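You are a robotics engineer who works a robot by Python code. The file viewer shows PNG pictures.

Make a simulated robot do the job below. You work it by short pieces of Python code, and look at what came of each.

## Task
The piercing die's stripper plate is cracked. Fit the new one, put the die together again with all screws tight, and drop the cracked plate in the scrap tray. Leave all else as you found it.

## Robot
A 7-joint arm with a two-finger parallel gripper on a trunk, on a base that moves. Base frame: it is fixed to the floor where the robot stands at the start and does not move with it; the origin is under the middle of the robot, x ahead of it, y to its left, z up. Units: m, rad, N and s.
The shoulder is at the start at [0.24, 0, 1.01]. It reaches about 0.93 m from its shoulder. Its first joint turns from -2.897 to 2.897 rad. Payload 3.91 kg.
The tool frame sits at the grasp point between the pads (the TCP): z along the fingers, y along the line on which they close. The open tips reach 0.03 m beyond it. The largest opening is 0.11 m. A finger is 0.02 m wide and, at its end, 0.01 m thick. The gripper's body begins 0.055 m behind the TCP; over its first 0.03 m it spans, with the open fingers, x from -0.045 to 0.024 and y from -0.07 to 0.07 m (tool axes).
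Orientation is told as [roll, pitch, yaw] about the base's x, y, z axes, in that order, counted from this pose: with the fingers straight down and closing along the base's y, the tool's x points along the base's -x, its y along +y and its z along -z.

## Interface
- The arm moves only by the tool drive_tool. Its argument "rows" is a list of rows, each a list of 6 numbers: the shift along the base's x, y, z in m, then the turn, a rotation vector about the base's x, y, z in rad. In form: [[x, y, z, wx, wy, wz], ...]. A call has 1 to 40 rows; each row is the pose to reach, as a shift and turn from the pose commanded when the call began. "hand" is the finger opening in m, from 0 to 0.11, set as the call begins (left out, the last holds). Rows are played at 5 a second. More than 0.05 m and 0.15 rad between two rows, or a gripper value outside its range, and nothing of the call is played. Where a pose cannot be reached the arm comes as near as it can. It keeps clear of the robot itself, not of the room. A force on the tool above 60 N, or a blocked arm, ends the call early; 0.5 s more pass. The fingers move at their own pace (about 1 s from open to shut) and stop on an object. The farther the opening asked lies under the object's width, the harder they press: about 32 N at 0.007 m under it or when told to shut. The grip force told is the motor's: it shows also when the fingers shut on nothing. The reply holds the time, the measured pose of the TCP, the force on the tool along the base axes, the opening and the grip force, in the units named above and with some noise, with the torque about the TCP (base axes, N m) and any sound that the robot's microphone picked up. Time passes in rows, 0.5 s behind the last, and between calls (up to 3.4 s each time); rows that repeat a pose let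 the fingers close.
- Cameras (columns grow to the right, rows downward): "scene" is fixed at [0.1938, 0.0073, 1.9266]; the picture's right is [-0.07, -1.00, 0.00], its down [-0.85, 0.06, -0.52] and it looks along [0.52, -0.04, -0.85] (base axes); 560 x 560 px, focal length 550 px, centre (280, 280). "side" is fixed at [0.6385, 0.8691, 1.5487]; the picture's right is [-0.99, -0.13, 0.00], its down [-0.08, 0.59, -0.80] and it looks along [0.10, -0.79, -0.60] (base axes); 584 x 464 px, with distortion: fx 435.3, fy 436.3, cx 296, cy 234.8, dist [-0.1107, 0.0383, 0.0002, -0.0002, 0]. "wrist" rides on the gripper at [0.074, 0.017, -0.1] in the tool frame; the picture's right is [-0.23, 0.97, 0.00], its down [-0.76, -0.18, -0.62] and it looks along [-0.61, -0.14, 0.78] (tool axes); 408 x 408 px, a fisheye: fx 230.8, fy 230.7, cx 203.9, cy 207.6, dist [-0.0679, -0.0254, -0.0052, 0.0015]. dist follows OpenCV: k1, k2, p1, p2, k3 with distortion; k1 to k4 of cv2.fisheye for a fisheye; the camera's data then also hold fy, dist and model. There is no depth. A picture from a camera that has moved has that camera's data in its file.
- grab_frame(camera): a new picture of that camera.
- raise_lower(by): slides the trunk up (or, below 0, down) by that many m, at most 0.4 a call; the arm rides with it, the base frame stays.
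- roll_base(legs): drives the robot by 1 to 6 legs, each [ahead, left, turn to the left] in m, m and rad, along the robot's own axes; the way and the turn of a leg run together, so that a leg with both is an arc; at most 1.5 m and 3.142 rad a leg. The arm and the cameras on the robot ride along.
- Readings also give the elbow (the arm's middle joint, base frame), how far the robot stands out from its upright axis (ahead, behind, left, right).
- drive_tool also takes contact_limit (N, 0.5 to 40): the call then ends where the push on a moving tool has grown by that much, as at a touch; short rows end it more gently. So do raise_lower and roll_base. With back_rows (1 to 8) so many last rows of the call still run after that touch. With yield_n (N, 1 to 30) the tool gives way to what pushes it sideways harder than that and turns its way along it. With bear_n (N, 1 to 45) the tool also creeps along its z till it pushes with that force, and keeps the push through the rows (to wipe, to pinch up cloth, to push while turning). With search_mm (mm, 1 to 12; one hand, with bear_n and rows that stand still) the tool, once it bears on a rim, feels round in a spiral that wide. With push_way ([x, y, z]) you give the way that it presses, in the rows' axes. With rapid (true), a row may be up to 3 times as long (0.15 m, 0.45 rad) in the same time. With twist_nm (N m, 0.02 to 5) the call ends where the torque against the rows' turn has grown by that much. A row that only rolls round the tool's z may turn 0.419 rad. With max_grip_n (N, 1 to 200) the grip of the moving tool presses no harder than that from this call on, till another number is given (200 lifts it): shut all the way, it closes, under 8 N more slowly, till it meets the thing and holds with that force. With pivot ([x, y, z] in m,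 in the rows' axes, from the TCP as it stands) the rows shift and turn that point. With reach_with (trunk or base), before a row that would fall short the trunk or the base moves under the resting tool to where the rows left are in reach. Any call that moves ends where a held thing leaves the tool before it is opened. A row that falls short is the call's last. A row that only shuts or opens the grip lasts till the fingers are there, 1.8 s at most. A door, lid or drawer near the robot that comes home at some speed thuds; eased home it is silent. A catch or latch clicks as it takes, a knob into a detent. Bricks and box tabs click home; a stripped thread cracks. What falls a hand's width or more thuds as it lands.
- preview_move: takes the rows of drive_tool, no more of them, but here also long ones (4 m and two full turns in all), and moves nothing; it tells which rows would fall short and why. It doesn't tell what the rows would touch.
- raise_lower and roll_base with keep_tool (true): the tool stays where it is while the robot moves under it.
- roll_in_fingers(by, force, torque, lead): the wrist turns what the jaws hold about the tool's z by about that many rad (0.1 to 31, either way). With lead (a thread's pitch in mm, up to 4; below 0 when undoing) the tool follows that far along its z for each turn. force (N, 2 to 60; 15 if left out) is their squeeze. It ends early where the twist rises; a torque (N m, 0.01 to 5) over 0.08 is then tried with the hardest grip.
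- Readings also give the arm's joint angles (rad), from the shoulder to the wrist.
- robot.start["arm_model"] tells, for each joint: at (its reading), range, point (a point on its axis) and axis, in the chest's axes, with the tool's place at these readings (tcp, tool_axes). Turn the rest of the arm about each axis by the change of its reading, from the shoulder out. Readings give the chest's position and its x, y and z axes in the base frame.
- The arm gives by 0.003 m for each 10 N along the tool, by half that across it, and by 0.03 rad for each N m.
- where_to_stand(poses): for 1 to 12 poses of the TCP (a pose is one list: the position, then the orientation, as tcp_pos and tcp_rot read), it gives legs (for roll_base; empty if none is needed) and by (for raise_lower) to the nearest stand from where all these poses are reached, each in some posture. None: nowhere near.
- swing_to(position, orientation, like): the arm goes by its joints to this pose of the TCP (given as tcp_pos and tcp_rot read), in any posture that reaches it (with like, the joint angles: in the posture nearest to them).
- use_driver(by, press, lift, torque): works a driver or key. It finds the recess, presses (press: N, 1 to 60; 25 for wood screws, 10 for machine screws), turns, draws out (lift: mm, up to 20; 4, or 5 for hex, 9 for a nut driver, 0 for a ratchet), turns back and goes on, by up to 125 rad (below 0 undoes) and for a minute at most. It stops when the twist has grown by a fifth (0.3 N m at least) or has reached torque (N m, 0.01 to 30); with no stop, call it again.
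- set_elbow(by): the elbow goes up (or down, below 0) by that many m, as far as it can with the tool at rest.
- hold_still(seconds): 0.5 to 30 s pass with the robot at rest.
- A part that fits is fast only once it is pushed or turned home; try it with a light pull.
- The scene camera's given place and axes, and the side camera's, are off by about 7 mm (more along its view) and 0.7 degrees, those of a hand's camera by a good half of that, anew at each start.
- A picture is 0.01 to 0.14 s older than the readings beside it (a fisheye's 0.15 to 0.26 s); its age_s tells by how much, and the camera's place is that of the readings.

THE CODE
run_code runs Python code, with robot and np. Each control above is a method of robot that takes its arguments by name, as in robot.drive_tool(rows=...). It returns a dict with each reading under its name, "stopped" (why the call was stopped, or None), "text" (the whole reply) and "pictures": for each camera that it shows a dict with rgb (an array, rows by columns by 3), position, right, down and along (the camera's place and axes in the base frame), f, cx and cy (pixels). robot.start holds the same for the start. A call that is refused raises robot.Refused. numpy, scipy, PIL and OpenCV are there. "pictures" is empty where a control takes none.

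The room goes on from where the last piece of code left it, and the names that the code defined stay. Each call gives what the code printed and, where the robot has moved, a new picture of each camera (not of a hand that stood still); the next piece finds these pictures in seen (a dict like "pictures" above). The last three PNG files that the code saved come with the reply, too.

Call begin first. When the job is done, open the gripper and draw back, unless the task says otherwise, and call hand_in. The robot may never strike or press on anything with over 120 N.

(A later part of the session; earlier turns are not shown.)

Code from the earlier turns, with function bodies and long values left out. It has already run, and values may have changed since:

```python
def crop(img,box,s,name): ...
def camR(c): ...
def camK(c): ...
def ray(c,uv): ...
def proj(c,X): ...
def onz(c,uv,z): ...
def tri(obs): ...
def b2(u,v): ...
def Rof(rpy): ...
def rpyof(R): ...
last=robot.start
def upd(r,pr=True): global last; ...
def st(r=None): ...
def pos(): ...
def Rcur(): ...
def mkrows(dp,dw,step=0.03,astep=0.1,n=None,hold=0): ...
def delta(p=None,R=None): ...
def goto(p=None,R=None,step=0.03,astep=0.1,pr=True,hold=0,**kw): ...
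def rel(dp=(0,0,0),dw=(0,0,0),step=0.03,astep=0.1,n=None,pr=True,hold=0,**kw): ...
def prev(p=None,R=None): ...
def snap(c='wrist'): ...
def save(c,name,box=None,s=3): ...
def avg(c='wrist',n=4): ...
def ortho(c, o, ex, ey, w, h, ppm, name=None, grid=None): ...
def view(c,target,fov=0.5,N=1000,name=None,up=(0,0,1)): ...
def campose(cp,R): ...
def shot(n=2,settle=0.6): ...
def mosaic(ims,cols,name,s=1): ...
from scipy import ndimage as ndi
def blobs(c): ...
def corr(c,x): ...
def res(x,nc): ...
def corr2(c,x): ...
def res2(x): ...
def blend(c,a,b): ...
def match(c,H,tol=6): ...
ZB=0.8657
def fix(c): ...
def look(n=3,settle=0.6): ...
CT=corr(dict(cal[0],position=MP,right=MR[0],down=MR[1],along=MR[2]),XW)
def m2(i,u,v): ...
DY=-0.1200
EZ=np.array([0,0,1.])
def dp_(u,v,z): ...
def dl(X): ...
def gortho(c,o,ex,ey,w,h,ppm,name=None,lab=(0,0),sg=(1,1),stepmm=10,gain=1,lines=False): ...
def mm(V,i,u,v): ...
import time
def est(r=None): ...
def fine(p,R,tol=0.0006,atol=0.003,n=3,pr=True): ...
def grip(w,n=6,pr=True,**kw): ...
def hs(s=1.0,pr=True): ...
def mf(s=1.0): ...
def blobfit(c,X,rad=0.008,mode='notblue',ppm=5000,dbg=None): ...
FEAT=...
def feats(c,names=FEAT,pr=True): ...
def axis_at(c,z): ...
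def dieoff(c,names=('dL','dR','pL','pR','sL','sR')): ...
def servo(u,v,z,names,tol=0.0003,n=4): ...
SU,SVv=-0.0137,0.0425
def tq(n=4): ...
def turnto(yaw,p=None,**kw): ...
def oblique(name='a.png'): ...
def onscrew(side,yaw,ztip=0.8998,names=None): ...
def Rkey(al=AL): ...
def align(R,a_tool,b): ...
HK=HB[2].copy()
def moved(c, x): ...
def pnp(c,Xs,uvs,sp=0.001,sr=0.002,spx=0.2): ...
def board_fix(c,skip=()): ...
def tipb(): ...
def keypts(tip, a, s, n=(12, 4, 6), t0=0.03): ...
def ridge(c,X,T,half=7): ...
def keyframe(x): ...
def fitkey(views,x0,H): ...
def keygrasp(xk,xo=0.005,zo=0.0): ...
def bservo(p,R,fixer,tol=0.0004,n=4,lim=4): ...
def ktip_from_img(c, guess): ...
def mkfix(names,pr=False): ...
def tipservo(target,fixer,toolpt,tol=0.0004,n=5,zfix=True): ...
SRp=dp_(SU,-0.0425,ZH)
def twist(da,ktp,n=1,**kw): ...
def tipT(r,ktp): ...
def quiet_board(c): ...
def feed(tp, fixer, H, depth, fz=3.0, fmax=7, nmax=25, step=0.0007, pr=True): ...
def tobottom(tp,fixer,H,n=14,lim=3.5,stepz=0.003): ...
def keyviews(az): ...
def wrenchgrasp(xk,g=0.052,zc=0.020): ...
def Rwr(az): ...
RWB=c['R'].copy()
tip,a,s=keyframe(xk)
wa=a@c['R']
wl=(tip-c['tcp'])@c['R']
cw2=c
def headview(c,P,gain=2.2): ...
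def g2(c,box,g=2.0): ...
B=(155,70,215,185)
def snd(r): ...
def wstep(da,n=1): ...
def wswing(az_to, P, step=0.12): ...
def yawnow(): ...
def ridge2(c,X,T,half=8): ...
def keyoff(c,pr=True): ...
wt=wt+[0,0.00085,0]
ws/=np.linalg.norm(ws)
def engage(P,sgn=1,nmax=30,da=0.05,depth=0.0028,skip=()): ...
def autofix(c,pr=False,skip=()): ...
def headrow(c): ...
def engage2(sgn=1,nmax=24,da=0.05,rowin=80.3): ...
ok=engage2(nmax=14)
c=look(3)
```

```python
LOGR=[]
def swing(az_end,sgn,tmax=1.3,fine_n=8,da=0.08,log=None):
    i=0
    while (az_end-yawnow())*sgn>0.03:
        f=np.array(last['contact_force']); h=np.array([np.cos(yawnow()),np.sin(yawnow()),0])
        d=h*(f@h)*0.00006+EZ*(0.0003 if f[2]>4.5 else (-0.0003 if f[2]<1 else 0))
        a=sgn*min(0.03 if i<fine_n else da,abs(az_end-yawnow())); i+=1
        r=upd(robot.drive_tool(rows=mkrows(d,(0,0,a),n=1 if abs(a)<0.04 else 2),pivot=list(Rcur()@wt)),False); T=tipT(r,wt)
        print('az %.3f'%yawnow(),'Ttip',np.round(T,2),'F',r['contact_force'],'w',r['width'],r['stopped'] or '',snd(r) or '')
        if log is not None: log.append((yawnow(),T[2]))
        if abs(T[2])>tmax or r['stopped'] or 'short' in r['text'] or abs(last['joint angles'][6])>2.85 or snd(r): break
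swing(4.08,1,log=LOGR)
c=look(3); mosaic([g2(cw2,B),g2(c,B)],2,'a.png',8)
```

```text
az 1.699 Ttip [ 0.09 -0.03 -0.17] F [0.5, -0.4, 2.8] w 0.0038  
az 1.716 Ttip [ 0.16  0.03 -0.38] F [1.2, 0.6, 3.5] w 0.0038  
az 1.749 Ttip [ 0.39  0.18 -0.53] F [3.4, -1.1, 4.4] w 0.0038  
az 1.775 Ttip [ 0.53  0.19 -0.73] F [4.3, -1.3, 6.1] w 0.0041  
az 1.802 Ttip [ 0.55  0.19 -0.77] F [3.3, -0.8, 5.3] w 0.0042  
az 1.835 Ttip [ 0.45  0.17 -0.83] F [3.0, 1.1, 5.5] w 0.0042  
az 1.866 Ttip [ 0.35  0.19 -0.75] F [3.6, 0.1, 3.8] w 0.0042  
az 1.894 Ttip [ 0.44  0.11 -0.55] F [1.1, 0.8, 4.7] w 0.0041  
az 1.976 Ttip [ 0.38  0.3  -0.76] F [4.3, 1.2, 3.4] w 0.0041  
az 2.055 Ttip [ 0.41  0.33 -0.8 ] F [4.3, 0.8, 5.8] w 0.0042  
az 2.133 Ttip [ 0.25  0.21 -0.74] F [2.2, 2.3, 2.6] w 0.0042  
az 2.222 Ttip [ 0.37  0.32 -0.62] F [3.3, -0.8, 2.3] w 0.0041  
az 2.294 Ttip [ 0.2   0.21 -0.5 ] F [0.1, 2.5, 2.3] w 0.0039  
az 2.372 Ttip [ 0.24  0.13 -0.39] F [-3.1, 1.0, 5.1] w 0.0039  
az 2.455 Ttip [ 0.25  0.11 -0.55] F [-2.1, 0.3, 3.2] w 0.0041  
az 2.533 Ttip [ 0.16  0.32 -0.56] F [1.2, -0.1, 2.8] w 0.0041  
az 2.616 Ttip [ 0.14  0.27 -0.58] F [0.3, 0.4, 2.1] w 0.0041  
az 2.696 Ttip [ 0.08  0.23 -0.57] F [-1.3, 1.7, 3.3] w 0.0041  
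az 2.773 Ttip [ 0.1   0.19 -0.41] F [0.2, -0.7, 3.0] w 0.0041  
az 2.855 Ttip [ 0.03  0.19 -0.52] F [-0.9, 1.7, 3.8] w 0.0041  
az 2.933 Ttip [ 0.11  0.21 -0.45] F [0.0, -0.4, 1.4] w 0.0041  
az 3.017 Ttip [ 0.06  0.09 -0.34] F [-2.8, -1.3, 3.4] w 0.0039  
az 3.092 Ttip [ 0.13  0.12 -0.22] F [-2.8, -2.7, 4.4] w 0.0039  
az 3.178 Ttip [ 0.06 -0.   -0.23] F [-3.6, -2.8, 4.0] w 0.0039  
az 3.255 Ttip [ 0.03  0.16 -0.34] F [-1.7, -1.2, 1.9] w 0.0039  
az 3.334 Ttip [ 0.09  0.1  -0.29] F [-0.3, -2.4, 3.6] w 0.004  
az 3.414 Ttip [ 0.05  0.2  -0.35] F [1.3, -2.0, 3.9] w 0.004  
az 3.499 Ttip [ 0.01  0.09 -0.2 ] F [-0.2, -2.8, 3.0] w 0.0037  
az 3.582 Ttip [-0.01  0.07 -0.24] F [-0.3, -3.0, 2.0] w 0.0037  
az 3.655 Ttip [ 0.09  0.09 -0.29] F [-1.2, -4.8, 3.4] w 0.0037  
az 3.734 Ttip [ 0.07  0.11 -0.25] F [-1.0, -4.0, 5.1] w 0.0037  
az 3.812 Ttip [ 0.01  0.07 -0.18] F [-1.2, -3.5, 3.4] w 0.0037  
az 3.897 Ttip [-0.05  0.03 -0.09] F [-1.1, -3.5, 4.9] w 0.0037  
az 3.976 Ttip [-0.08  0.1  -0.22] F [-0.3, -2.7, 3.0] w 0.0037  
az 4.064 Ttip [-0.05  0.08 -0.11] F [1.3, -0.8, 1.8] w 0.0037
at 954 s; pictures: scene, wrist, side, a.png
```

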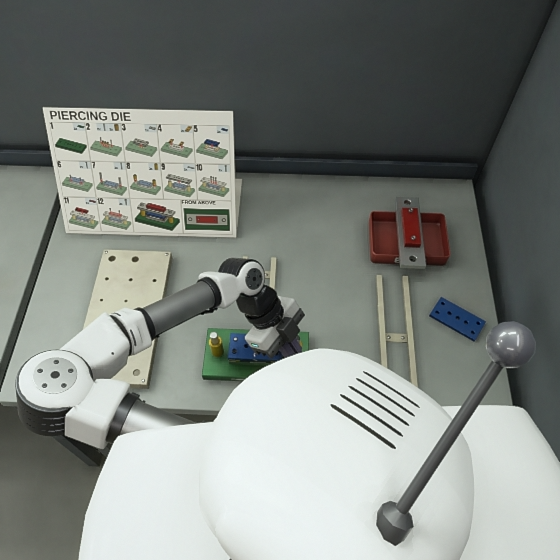

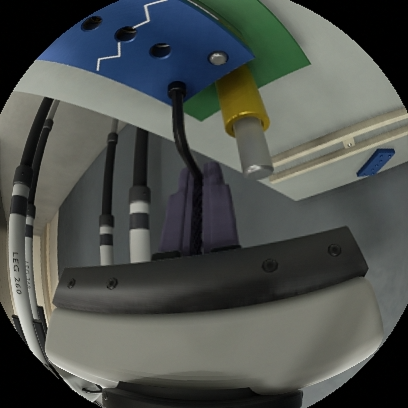

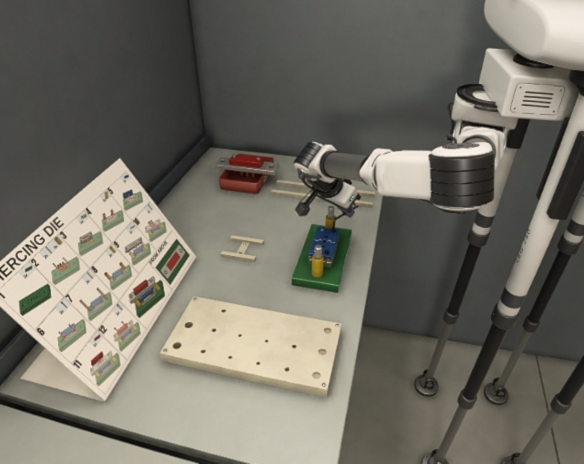

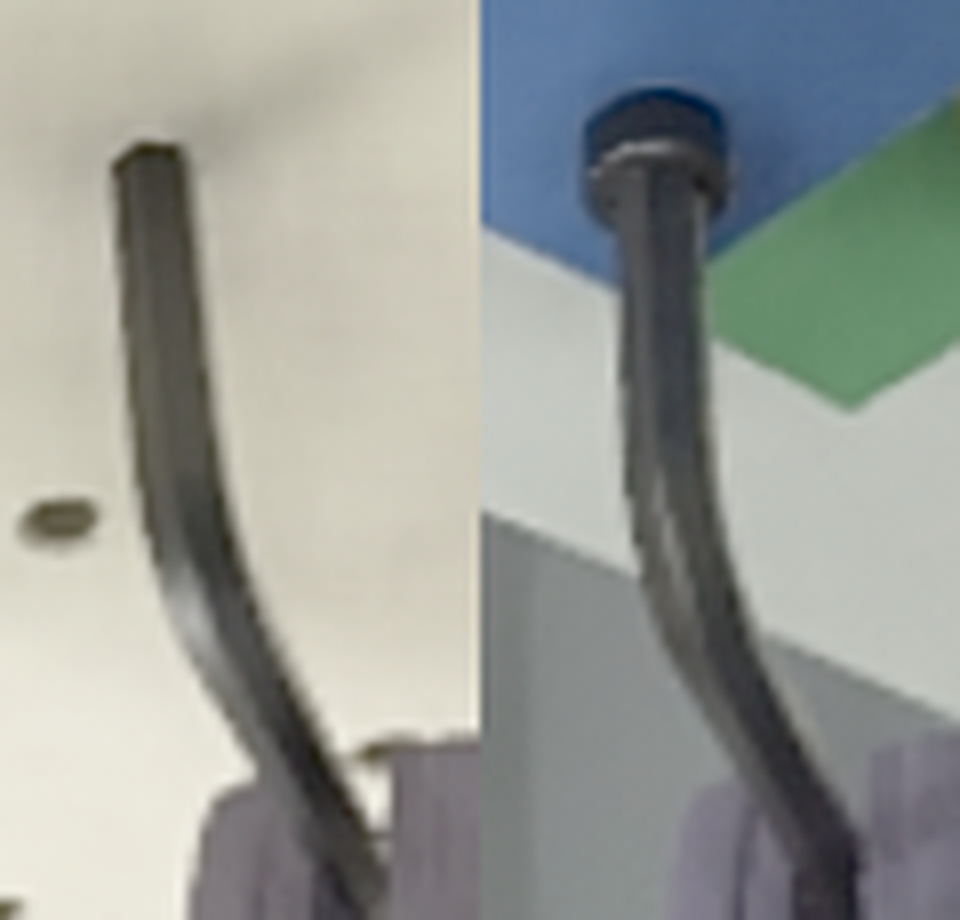

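```python
def wlift(sgn,h=0.009):
    twist(-sgn*0.06,wt,n=2); f=mf(0.6); rel([f[0]*0.00015,f[1]*0.00015,0],pr=False)
    return rel((0,0,h),step=0.001,contact_limit=7,pr=False)
def rekey(c):
    global wt,ws
    o=keyoff(c); d=np.array([3,6,10,14,18,22])/1000; k=np.isfinite(o[:6])
    if k.sum()<2: return
    y0=np.nanmedian(o[6:]) if np.isfinite(o[6:]).any() else 0.
    w=(0.0325-d[k])/0.0325; dy=np.median((o[:6][k]-y0)/w)
    wt=wt+[0,(y0+dy)/1000,0]; ws=ws+[0,dy/32.5,0]; ws-=wa*(ws@wa); ws/=np.linalg.norm(ws); print('wt',wt,'ws',ws)
r=wlift(1); st(); az=yawnow()
t0=pos()+Rcur()@wt
upd(robot.drive_tool(rows=mkrows((0,0,0.002),(0,0,-2.094),astep=0.1),pivot=list(Rcur()@wt)))
c=look(4); rekey(c); mosaic([g2(cw2,B),g2(c,B)],2,'a.png',8)
def azkey(): h=-(Rcur()@wa); return np.arctan2(h[1],h[0])%(2*np.pi)
print(azkey())
```

```text
t 957.6 pos [0.6259, -0.0401, 0.9587] rot [-0.036, -0.609, -2.272] F [0.5, 0.5, 0.4] T [0.01, -0.01, 0.01] w 0.0037 g 31.6 stop: None
   >> joints allow a turn about the tool's z of: [4.887, -1.047]
t 962.2 pos [0.637, 0.0316, 0.9624] rot [-0.042, -0.603, 1.917] F [-0.2, 0.2, -0.4] T [-0.03, 0.01, 0.02] w 0.0037 g 32.0 stop: None
   >> joints allow a turn about the tool's z of: [2.967, -2.793]
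y off mm [ 0.93  0.86  0.79  0.63  0.52  0.42 -0.05  0.05  0.1   0.11]
wt [0.0623 0.0016 0.0171] ws [0.5705 0.0583 0.8192]
1.8958244469637215
at 963 s; pictures: scene, wrist, side, a.png
```

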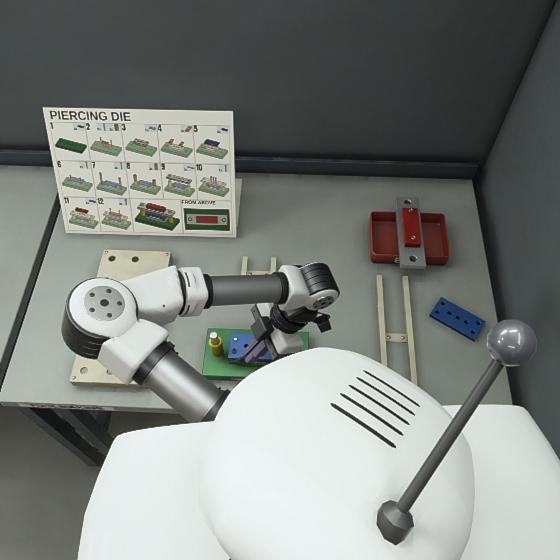

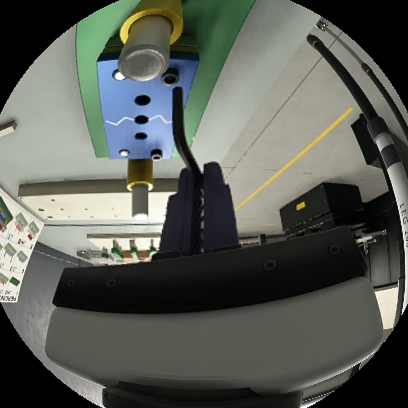

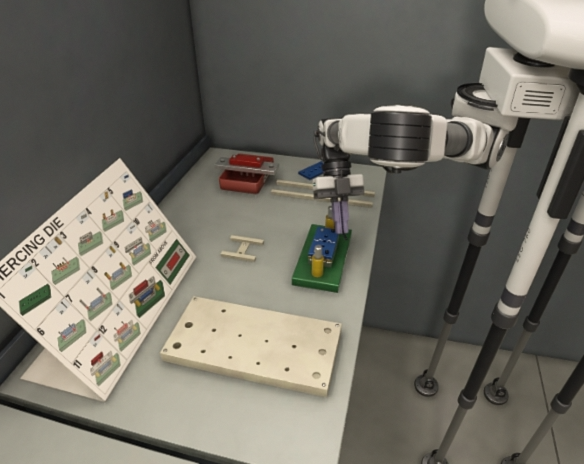

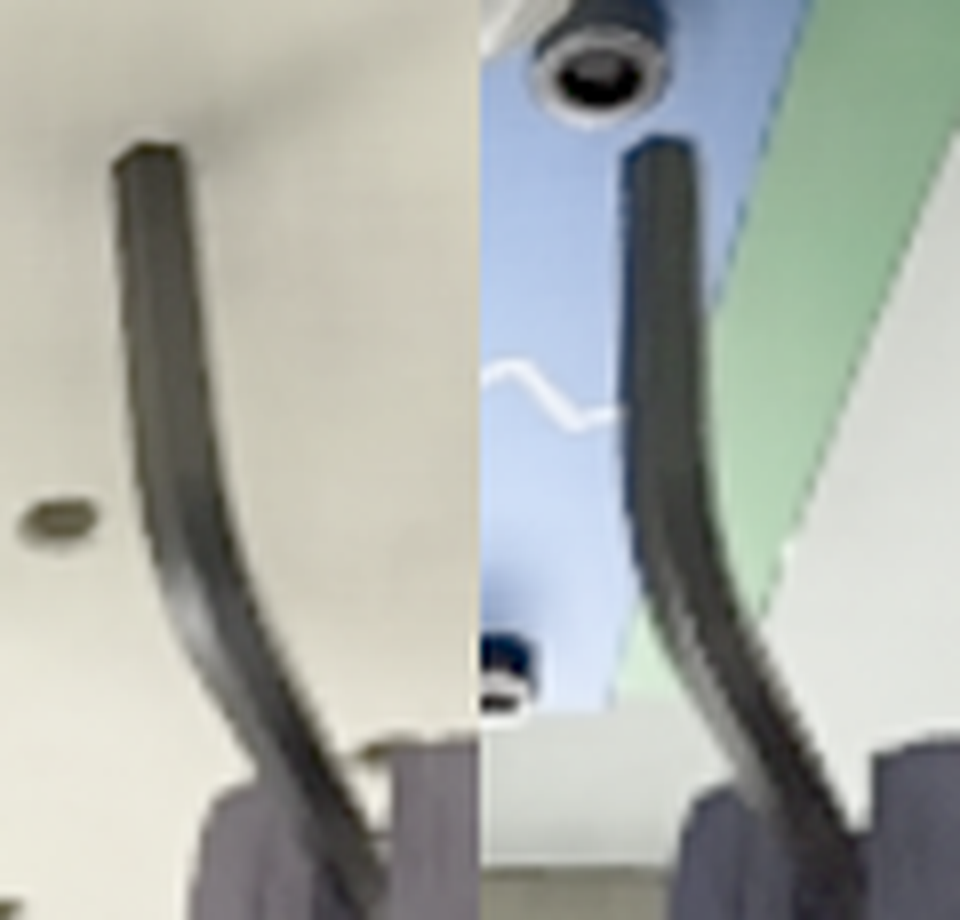

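```python
def headrow(c):
    g=c['rgb'][...,2].astype(np.float32); u0,v0=proj(CT,wt)
    rr=np.arange(v0-18,v0-2,0.1); pr=np.mean([ndi.map_coordinates(g,[rr,np.full_like(rr,u0+k)],order=1) for k in(-1,0,1)],0)
    i0=np.argmax(pr[:100]); bg=pr[i0]; fg=pr[i0:].min(); row=rr[i0+np.argmax(pr[i0:]<(bg+fg)/2)]
    uu=np.arange(u0-14,u0+14,0.1); p2=np.mean([ndi.map_coordinates(g,[np.full_like(uu,row+k),uu],order=1) for k in(4,5,6)],0)
    l,r=p2[:20].mean(),p2[-20:].mean(); m=np.median(p2[90:190])
    a=uu[np.argmax(p2<(l+m)/2)]; b=uu[len(uu)-1-np.argmax(p2[::-1]<(r+m)/2)]
    return row-v0,(a+b)/2-u0
def engage2(sgn=1,nmax=24,da=0.05,rowin=-9.3):
    zc=0;z0=None
    for i in range(nmax):
        c=look(1,0.6); f=np.array(last['mean force']); row,du=headrow(c); Tz=tipT(last,wt)[2]
        print('   az %.2f row %.1f du %.1f zc %.1f'%(azkey(),row,du,zc*1000),np.round(f,1),'Tz %.2f'%Tz)
        if row>rowin and f[2]>1.8 and zc<-0.004: return True
        dz=-0.0007 if f[2]<1.5 else (-0.0002 if f[2]<2.5 else (0 if f[2]<3.8 else 0.0003)); zc+=dz
        a=sgn*da if f[2]>1.5 and abs(Tz)<0.2 else 0
        side=Rcur()[:,1]*[1,1,0]*np.clip(du,-2,2)*0.00025*(row<rowin-1)
        upd(robot.drive_tool(rows=[list(np.r_[f[:2]*0.00012,dz]+side)+[0,0,a]],pivot=list(Rcur()@wt)),False)
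    return False
def wgo(P,az,sgn,**kw):
    R=Rwr(az); goto(P+[0,0,0.005]-R@wt,R,step=0.01,pr=False)
    tipservo(P+[0,0,0.002],autofix,wt,tol=0.0006,n=4)
    return engage2(sgn,**kw)
ok=wgo(SRp+[0,0,0.0003],1.88,1); print(ok)
if ok: swing(3.6,1,fine_n=0,da=0.12)
c=look(3); mosaic([g2(cw2,B),g2(c,B)],2,'a.png',8)
```

```text
tip err [ 0.03  0.66 -1.68] [-0.069, -0.612, 1.921]
  tip err [-0.78  1.19 -0.26] [-0.069, -0.612, 1.921]
  tip err [-0.02 -0.06  0.02] [-0.069, -0.612, 1.921]
   az 1.88 row -10.1 du 2.5 zc 0.0 [ 0.1  0.  -0.4] Tz 0.02
   az 1.88 row -9.0 du 3.1 zc -0.7 [-0.1  0.2 -0.2] Tz 0.06
   az 1.88 row -8.0 du 3.5 zc -1.4 [-0.3 -0.1 -0.3] Tz 0.04
   az 1.88 row -7.9 du 3.5 zc -2.1 [-0.8 -0.1 -0.2] Tz -0.01
   az 1.88 row -13.5 du 1.7 zc -2.8 [-0.   0.1 -0.3] Tz -0.03
   az 1.88 row -12.5 du 2.4 zc -3.5 [ 0.8 -0.1  0.8] Tz -0.00
   az 1.88 row -12.5 du 2.3 zc -4.2 [ 0.9 -0.3  1.3] Tz -0.02
   az 1.88 row -11.3 du 2.6 zc -4.9 [ 0.6 -0.7 -0.3] Tz 0.02
   az 1.88 row -10.3 du 1.0 zc -5.6 [ 1.4 -0.4  0.5] Tz 0.01
   az 1.88 row -8.0 du -0.7 zc -6.3 [1.6 0.3 2.8] Tz 0.01
True
az 2.035 Ttip [ 0.02  0.1  -0.12] F [0.8, 2.2, 3.9] w 0.0039  
az 2.163 Ttip [-0.02  0.08 -0.07] F [1.9, 1.8, 2.7] w 0.0039  
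az 2.285 Ttip [-0.03  0.01 -0.02] F [0.8, 2.0, 3.2] w 0.0039  
az 2.402 Ttip [-0.04 -0.04 -0.02] F [0.5, 1.9, 2.9] w 0.0039  
az 2.520 Ttip [ 0.01  0.05 -0.04] F [2.7, -1.5, 0.6] w 0.0039  
az 2.634 Ttip [0.06 0.   0.01] F [2.1, -2.1, 1.6] w 0.0039  
az 2.754 Ttip [-0.   -0.01 -0.02] F [3.8, -2.5, 0.8] w 0.0039  
az 2.871 Ttip [-0.07  0.02 -0.06] F [1.2, -0.9, 4.4] w 0.0039  
az 2.996 Ttip [0.01 0.04 0.02] F [1.3, 0.3, 3.2] w 0.0039  
az 3.115 Ttip [-0.04  0.02 -0.01] F [1.0, -1.7, 2.2] w 0.0039  
az 3.230 Ttip [-0.07 -0.04 -0.03] F [0.3, -0.3, 2.2] w 0.0039  
az 3.357 Ttip [-0.02 -0.02 -0.05] F [-0.7, -0.5, 2.3] w 0.0039  
az 3.475 Ttip [ 0.04 -0.04  0.06] F [1.0, -2.3, 0.8] w 0.0039  
az 3.598 Ttip [-0.01  0.02 -0.  ] F [1.5, -0.3, -0.3] w 0.0039
at 988 s; pictures: scene, wrist, side, a.png
```

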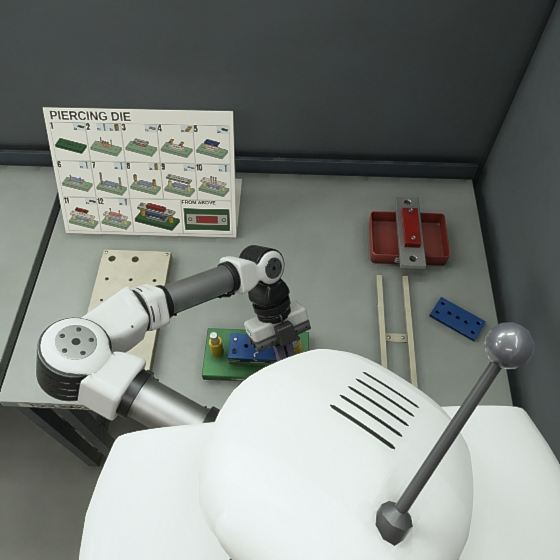

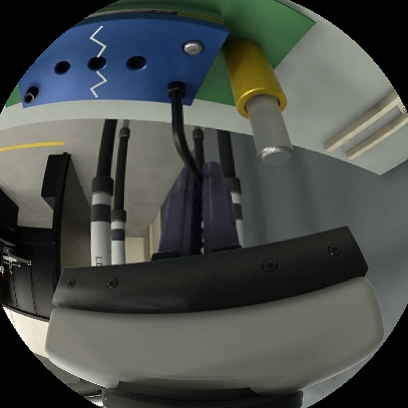

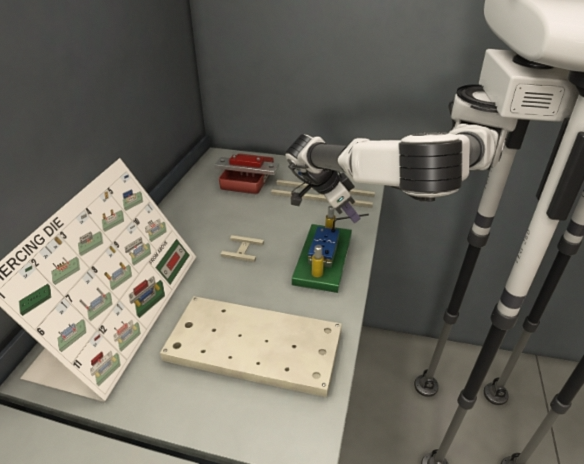

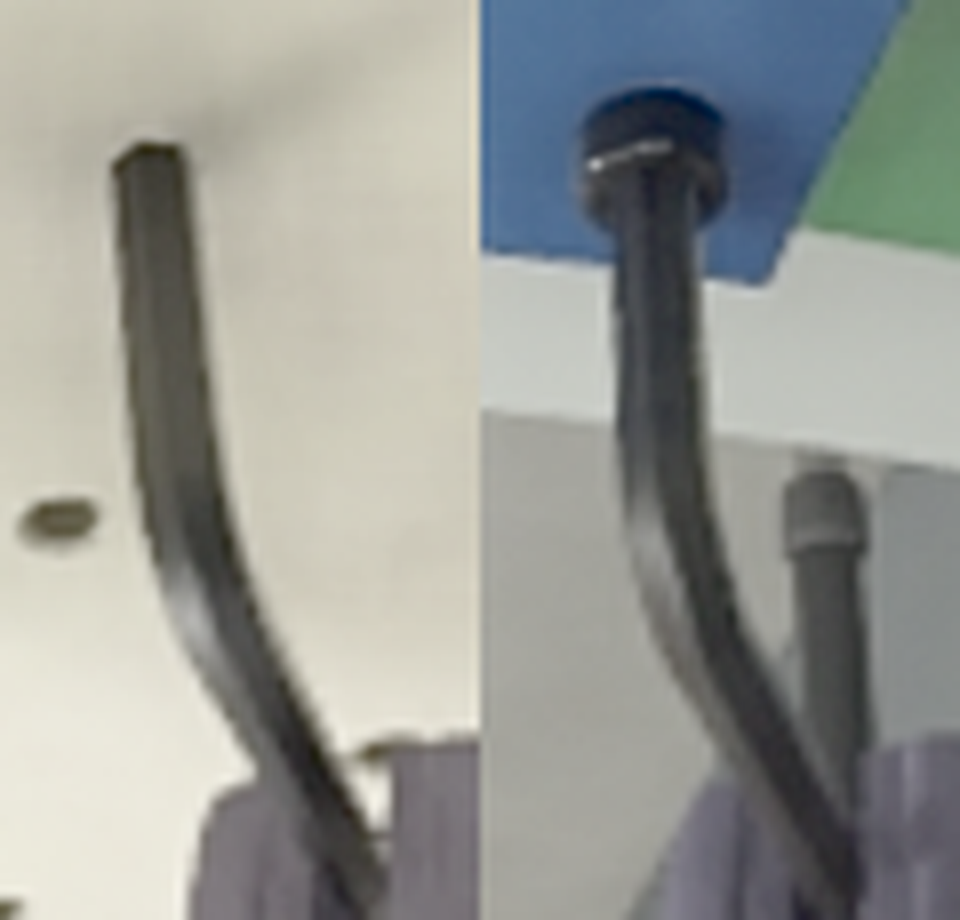

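```python
wlift(1); st()
rel((0,0,0.09),step=0.012,contact_limit=4,pr=False)
def park_key():
    goto([0.72,0.2,1.05],[0,0,3.5],pr=False)
    Rv_=align(RWB,wa,EZ)
    goto(HK+[0,0,0.08]-Rv_@wl,Rv_,step=0.025,astep=0.1,pr=False)
    goto(HK+[0,0,0.012]-Rv_@wl,Rv_,step=0.01,contact_limit=3,pr=False); print(last['joint angles'],last['stopped'])
    c=tipservo(HK+[0,0,0.002],quiet_board,wl,tol=0.0005,n=5)
    ok=feed(wl,quiet_board,HK,0.003,fz=2.5,fmax=5,nmax=18,step=0.0008)
    if ok: c=tobottom(wl,quiet_board,HK,lim=3,n=9)
    return ok
print(park_key())
```

```text
t 992.0 pos [0.614, -0.0251, 0.9579] rot [-0.07, -0.611, -2.742] F [-0.5, -0.2, -0.7] T [-0.01, 0.01, 0.0] w 0.0039 g 32.2 stop: None
   >> joints allow a turn about the tool's z of: [4.538, -1.92]
[-1.913, 1.429, 1.806, 2.22, 2.723, 0.995, -1.253] None
  tip err [-1.92 -0.62 -9.35] [-0.002, 0.96, -2.549]
  tip err [-0.46  0.24 -1.66] [-0.002, 0.96, -2.551]
  tip err [ 0.45  0.31 -0.53] [-0.002, 0.96, -2.549]
  tip err [-0.54  0.32  0.52] [-0.002, 0.96, -2.549]
  tip err [ 0.43  0.22 -0.4 ] [-0.004, 0.96, -2.551]
    [-0.4  -0.26  2.37] [-0.1  0.1  0.1]
    [-0.39 -0.04  1.84] [-0.  -0.3 -0.4]
    [-0.34  0.02  0.67] [ 0.   0.2 -0.2]
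    [-0.37  0.06  0.7 ] [ 0.4 -0.2 -0.1]
    [-0.42 -0.01 -0.28] [-0.2  0.4 -0.1]
    [ 0.59  0.05 -1.49] [-0.3 -0.2  0. ]
    [-0.41  0.07 -2.51] [-0.   0.1 -0.2]
    [-0.41  0.06 -2.48] [ 0.2 -0.6 -0.2]
    [-0.21 -0.17 -3.4 ] [-1.  -1.6 -0.4]
stopped at [ -0.7963  -0.0481 -22.6106] [ 0.25 -0.5   0.2 ]
True
at 1032 s; pictures: scene, wrist, side
```

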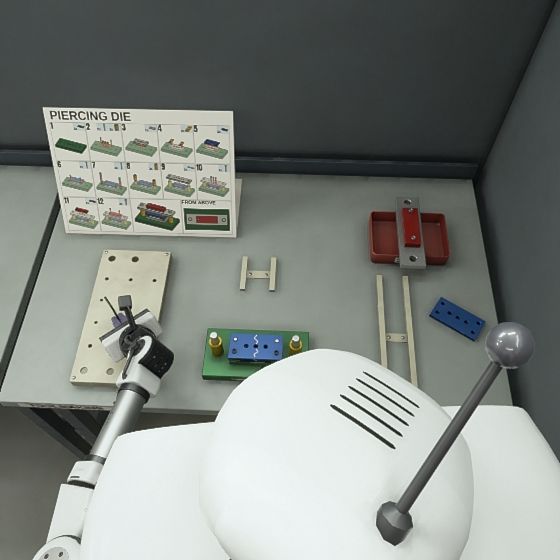

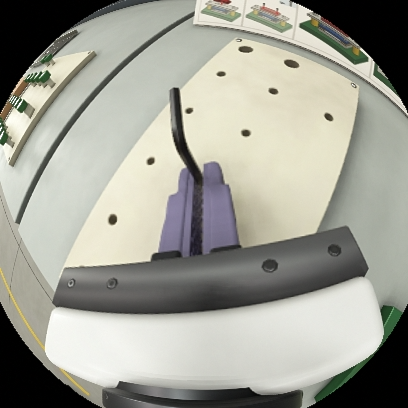

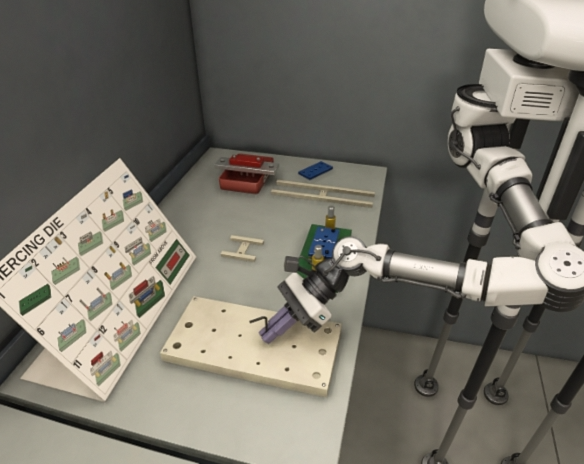

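```python
grip(0.02,5,pr=False)
rel(-Rcur()[:,2]*0.04,step=0.006,contact_limit=3,pr=False)
rel(-s*0.01+[0,0,0.10],step=0.02,pr=False)
goto([0.70,0.22,1.04],[0,0,3.3],pr=False)
c=onscrew(1,DY+np.pi/2+0.3)
rel((0,0,0.0003),pr=False)
t=time.time()
r=upd(robot.roll_in_fingers(by=-31.0,force=20,lead=-0.8)); print(time.time()-t)
```

```text
servo err [-1.59  1.33  0.  ] z 0.9446 [-0.001, 0.003, 1.759]
servo err [-0.54  0.37  0.  ] z 0.9461 [-0.001, 0.003, 1.759]
servo err [ 0.42 -0.67  0.  ] z 0.9457 [-0.001, 0.003, 1.759]
touch [0.6627, 0.0768, 0.9299]
servo err [ 0.53 -0.25  0.  ] z 0.9295 [-0.001, 0.003, 1.759]
servo err [-0.65 -0.19  0.  ] z 0.9289 [-0.001, 0.003, 1.759]
servo err [ 0.36 -0.18  0.  ] z 0.9287 [-0.001, 0.003, 1.759]
t 1117.3 pos [0.6627, 0.0753, 0.9312] rot [-0.004, -0.006, -1.381] F [0.1, -0.4, -0.4] T [-0.01, 0.0, 0.01] w 0.0164 g 0.0 stop: None
   >> mean force: [0.0, 0.09, -0.1]
   >> fingers rolled: -15.708
   >> strokes: 6
247.89230728149414
at 1117 s; pictures: scene, wrist, side
```

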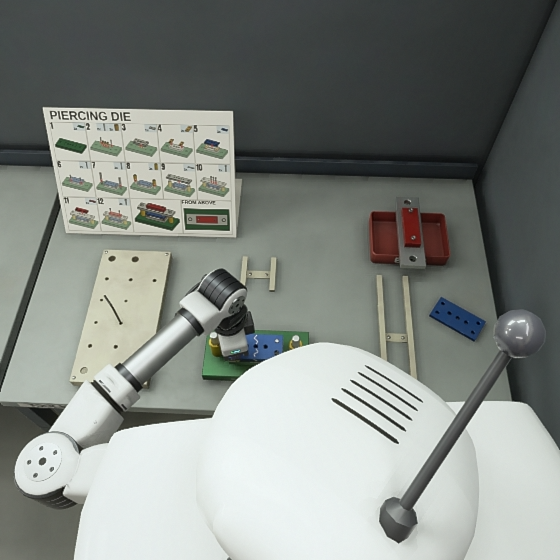

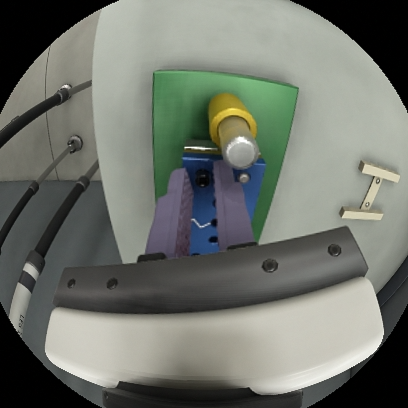

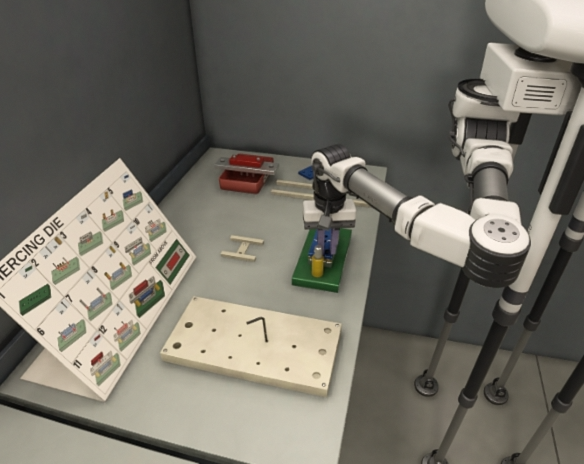

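```python
c=look(4); 
d=np.array([np.cos(yawnow()),np.sin(yawnow()),0]); e=np.cross(d,EZ)
gortho(c,dp_(SU,0.0425,0.905),e,-EZ,0.04,0.04,20000,'a.png',lab=(0,0.905),sg=(1,-1),gain=2,stepmm=2)
print(c['tcp'])
```

```text
[0.6625 0.0757 0.931 ]
at 1118 s; pictures: scene, wrist, side, a.png
```

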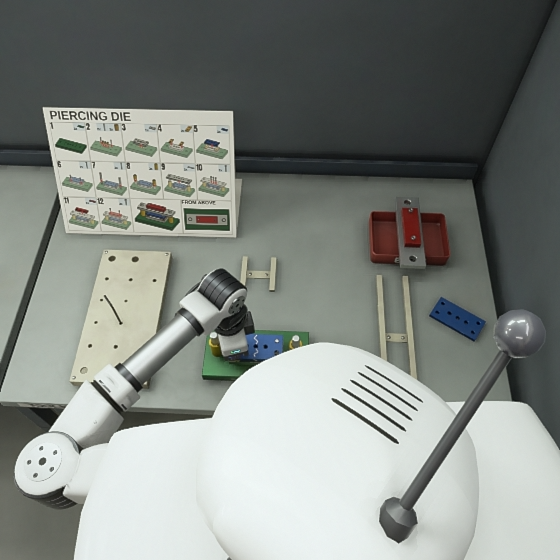

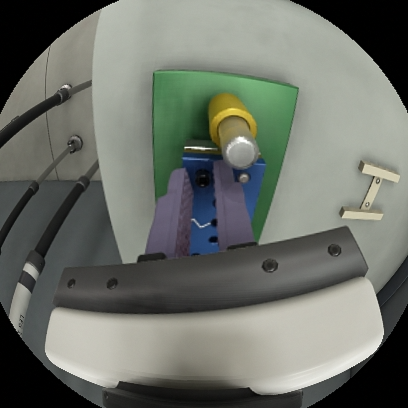

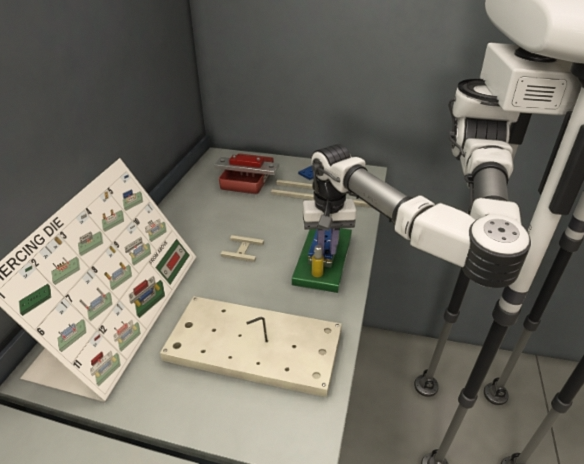

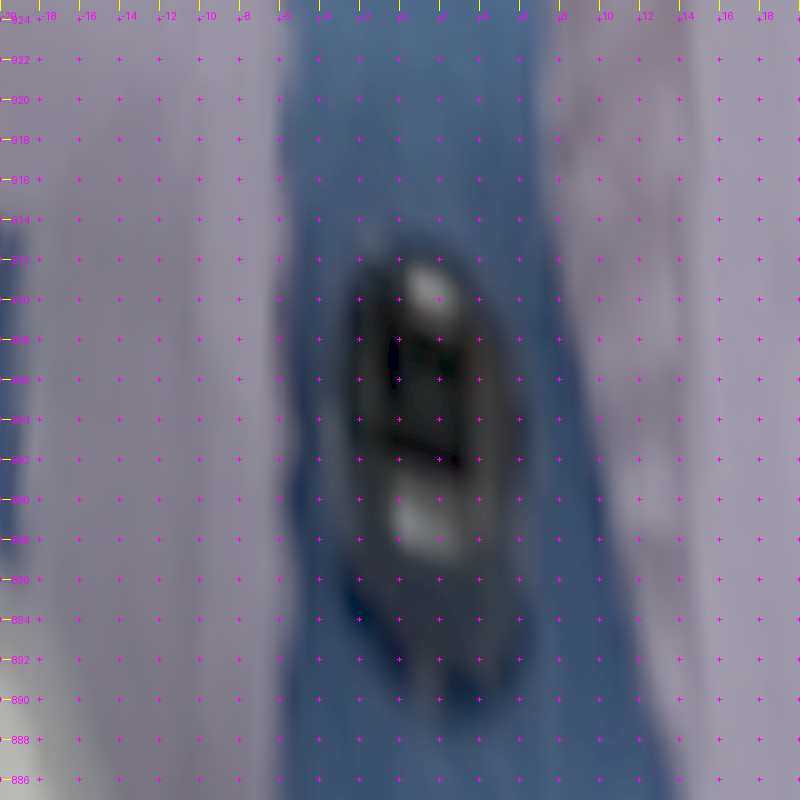

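```python
c=oblique()
```

```text
at 1128 s; pictures: scene, wrist, side, a.png
```

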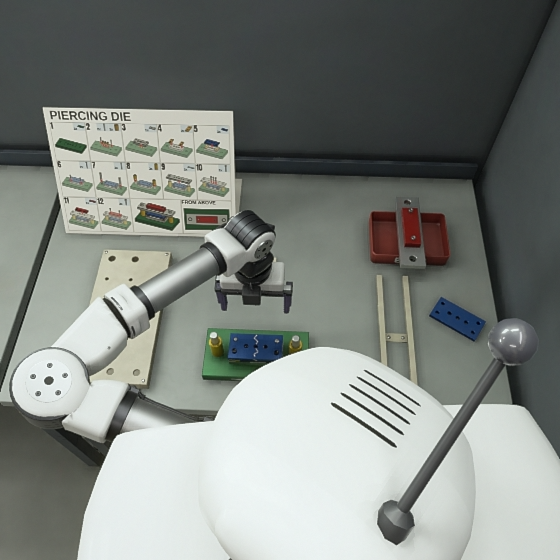

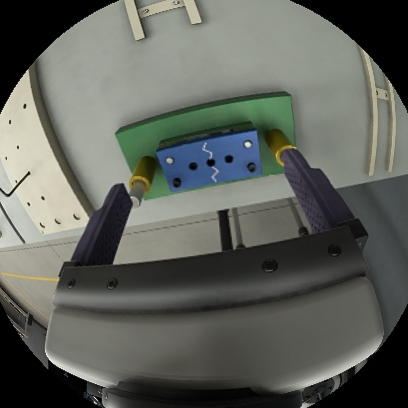

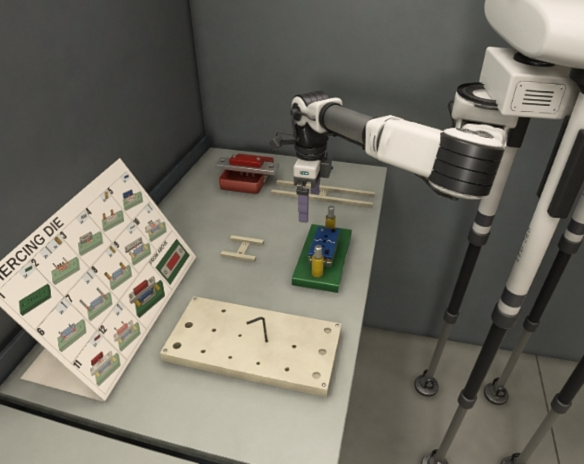

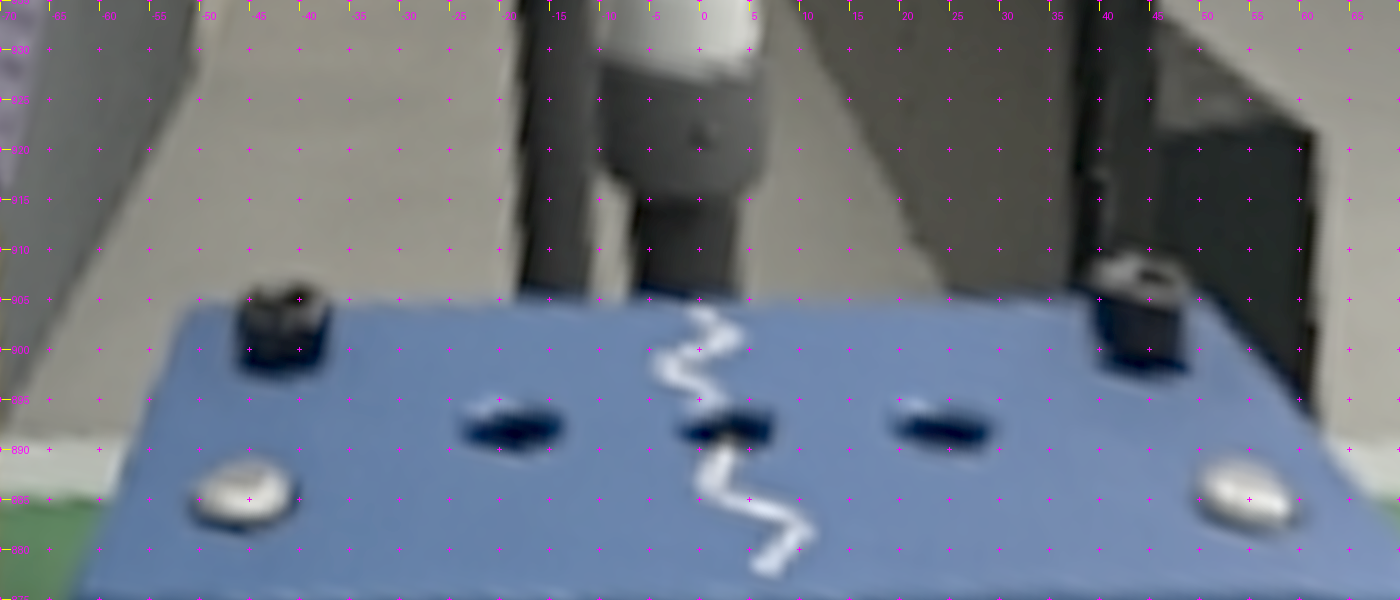

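```python
def onscrew2(side,yaw,ztcp,names=None,w=0.02):
    v=0.0425*side; p=pos()
    if p[2]<0.99: goto([p[0],p[1],1.0],step=0.015,pr=False)
    turnto(yaw,dp_(SU,v,1.0),hand=w)
    goto(dp_(SU,v,ztcp+0.014),[0,0,yaw],step=0.012,contact_limit=5,pr=False)
    if names is None: names=('dR','pL','pR') if side>0 else ('dL','pL','pR')
    servo(SU,v,0.902,names,tol=0.0006,n=3)
    zs=[look(1)['tcp'][2]]
    rel((0,0,ztcp-zs[0]),step=0.003,contact_limit=4,pr=False)
    return servo(SU,v,0.902,names,tol=0.0005,n=3)
c=onscrew2(1,DY+np.pi/2+0.3,0.9315)
r=upd(robot.roll_in_fingers(by=-31.0,force=20,lead=-0.9))
```

```text
servo err [0.29 0.03 0.  ] z 0.9463 [0.002, 0.003, 1.759]
servo err [0.14 0.32 0.  ] z 0.9312 [0.001, 0.001, 1.757]
t 1192.0 pos [0.6621, 0.0766, 0.9396] rot [0.004, -0.002, -1.384] F [-0.9, 0.7, -0.1] T [-0.01, -0.02, -0.02] w 0.0082 g 22.8 stop: it has come off its thread and is still held
   >> fingers rolled: -15.725
   >> strokes: 6
   >> stopped: it has come off its thread and is still held
at 1192 s; pictures: scene, wrist, side
```

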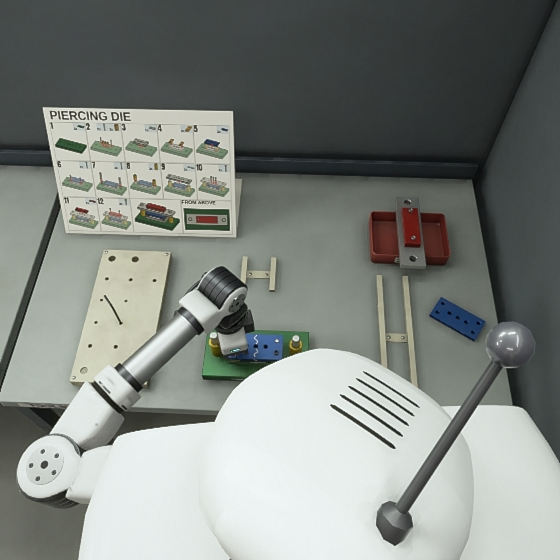

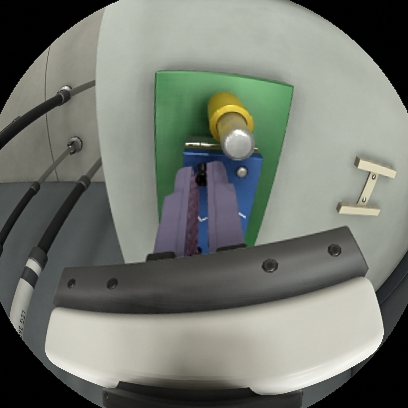

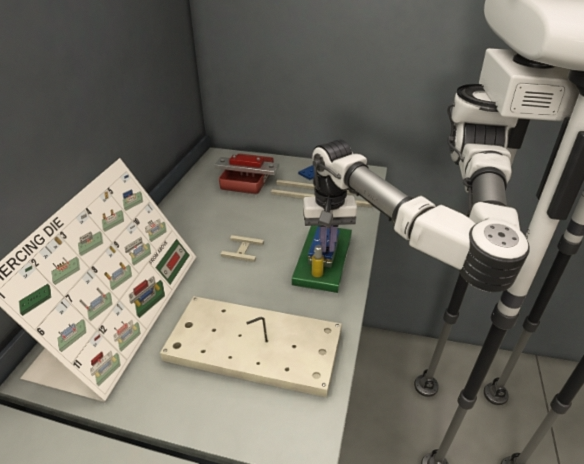

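```python
zs0=pos()[2]; SCR=[look(2)]
for i in range(5):
    r=rel((0,0,0.008),step=0.002,contact_limit=5,pr=False); SCR.append(look(2)); print(last['tcp_pos'],last['mean force'],last['width'],last['grip_force'],r['stopped'])
    if r['stopped']: break
mosaic([g2(c,(160,100,250,200),1.6) for c in SCR],3,'a.png',5)
```

```text
[0.6631, 0.0763, 0.9473] [-0.13, -0.29, 0.29] 0.0082 23.3 None
[0.6622, 0.0769, 0.9551] [0.13, 0.05, -0.03] 0.0082 23.1 None
[0.6626, 0.0751, 0.9641] [0.09, 0.21, 0.43] 0.0082 22.9 None
[0.6635, 0.0753, 0.9711] [-0.28, 0.13, 0.39] 0.0082 22.8 None
[0.662, 0.0765, 0.9779] [0.15, -0.12, -0.44] 0.0082 22.4 None
at 1202 s; pictures: scene, wrist, side, a.png
```

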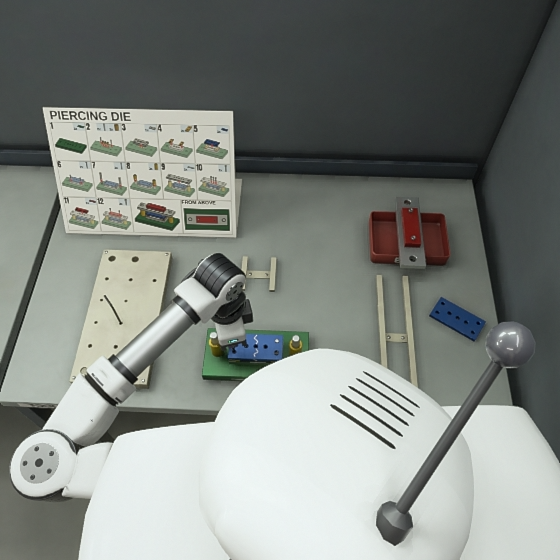

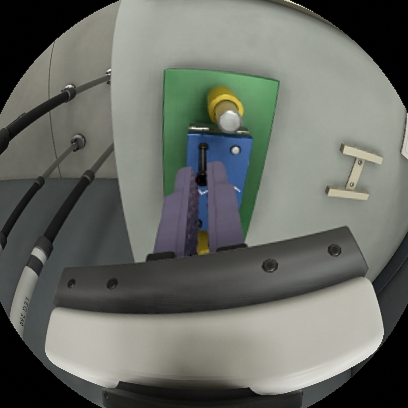

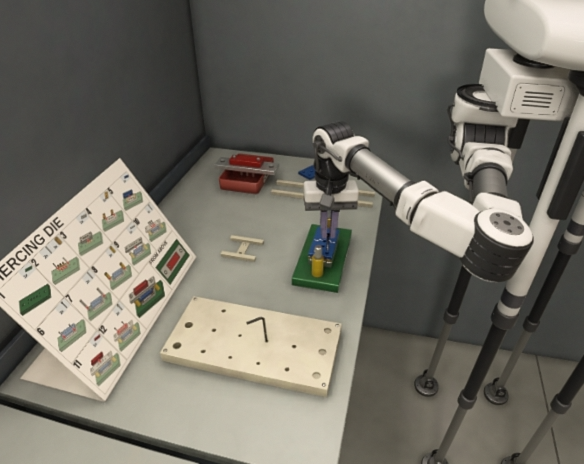

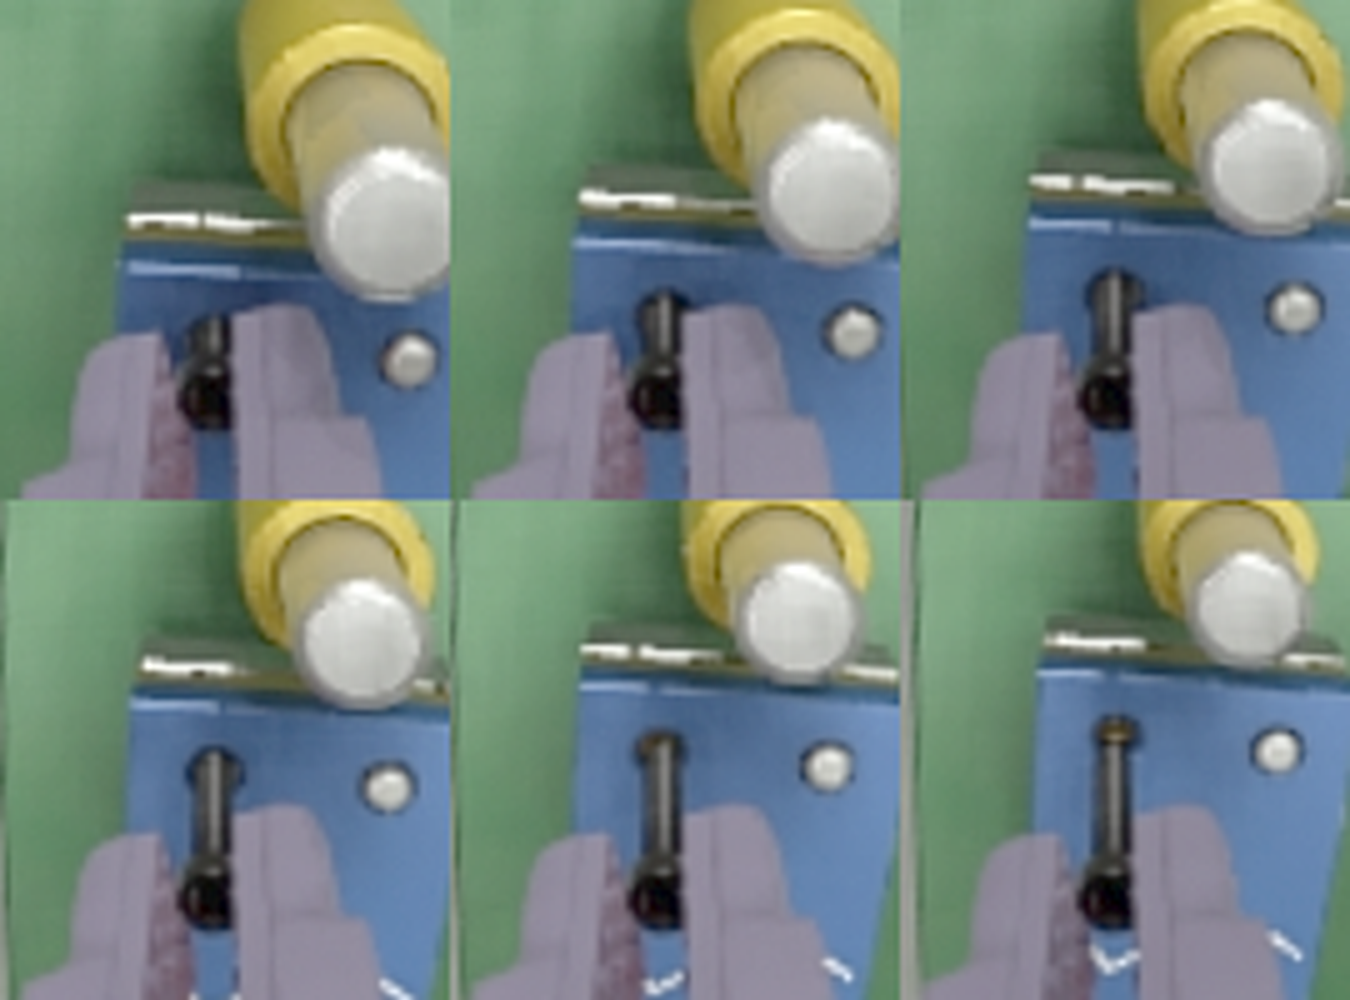

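```python
rel((0,0,0.08),step=0.02,pr=False)
turnto(3.0,[0.75,0.2,1.06])
goto([0.85,0.345,1.04],[0,0,3.0],pr=False)
goto([0.85,0.345,0.943],[0,0,3.0],step=0.012,contact_limit=2.5)
rel((0,0,-0.016),step=0.0006,contact_limit=1.8); print(mf())
c=board_fix(look(4)); Ls=c['tcp'][2]-ZB; print(Ls); cs=c
rel((0,0,0.008),pr=False)
c=look(4); save(c,'a.png',(180,130,230,200),14); print(proj(CT,[0,0,Ls]),proj(CT,[0.0027,0,Ls]))
```

```text
t 1212.2 pos [0.8505, 0.3441, 0.9438] rot [-0.003, 0.006, 3.002] F [-0.5, -0.1, -0.7] T [0.02, 0.01, 0.0] w 0.0082 g 22.7 stop: None
   >> joints allow a turn about the tool's z of: [2.793, -3.142]
t 1216.0 pos [0.8499, 0.3437, 0.9366] rot [-0.003, 0.006, 3.002] F [-0.4, -0.2, 1.2] T [0.01, 0.03, -0.02] w 0.0082 g 23.0 stop: stopped in row 16: the force on the tool changed by as much as was asked; the commanded pose now lies on the row's line, as far along as the tool got
   >> joints allow a turn about the tool's z of: [2.793, -3.142]
   >> stopped in row 16: the force on the tool changed by as much as was asked; the commanded pose now lies on the row's line, as far along as the tool got
[0.06 0.13 0.58]
board n 4 corr [-0.3 -0.6 -0.2 -0.4  0.  -1.3] e 0.08
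0.07042873862684185
[202.7424 150.9593] [201.9618 148.0611]
at 1219 s; pictures: scene, wrist, side, a.png
```

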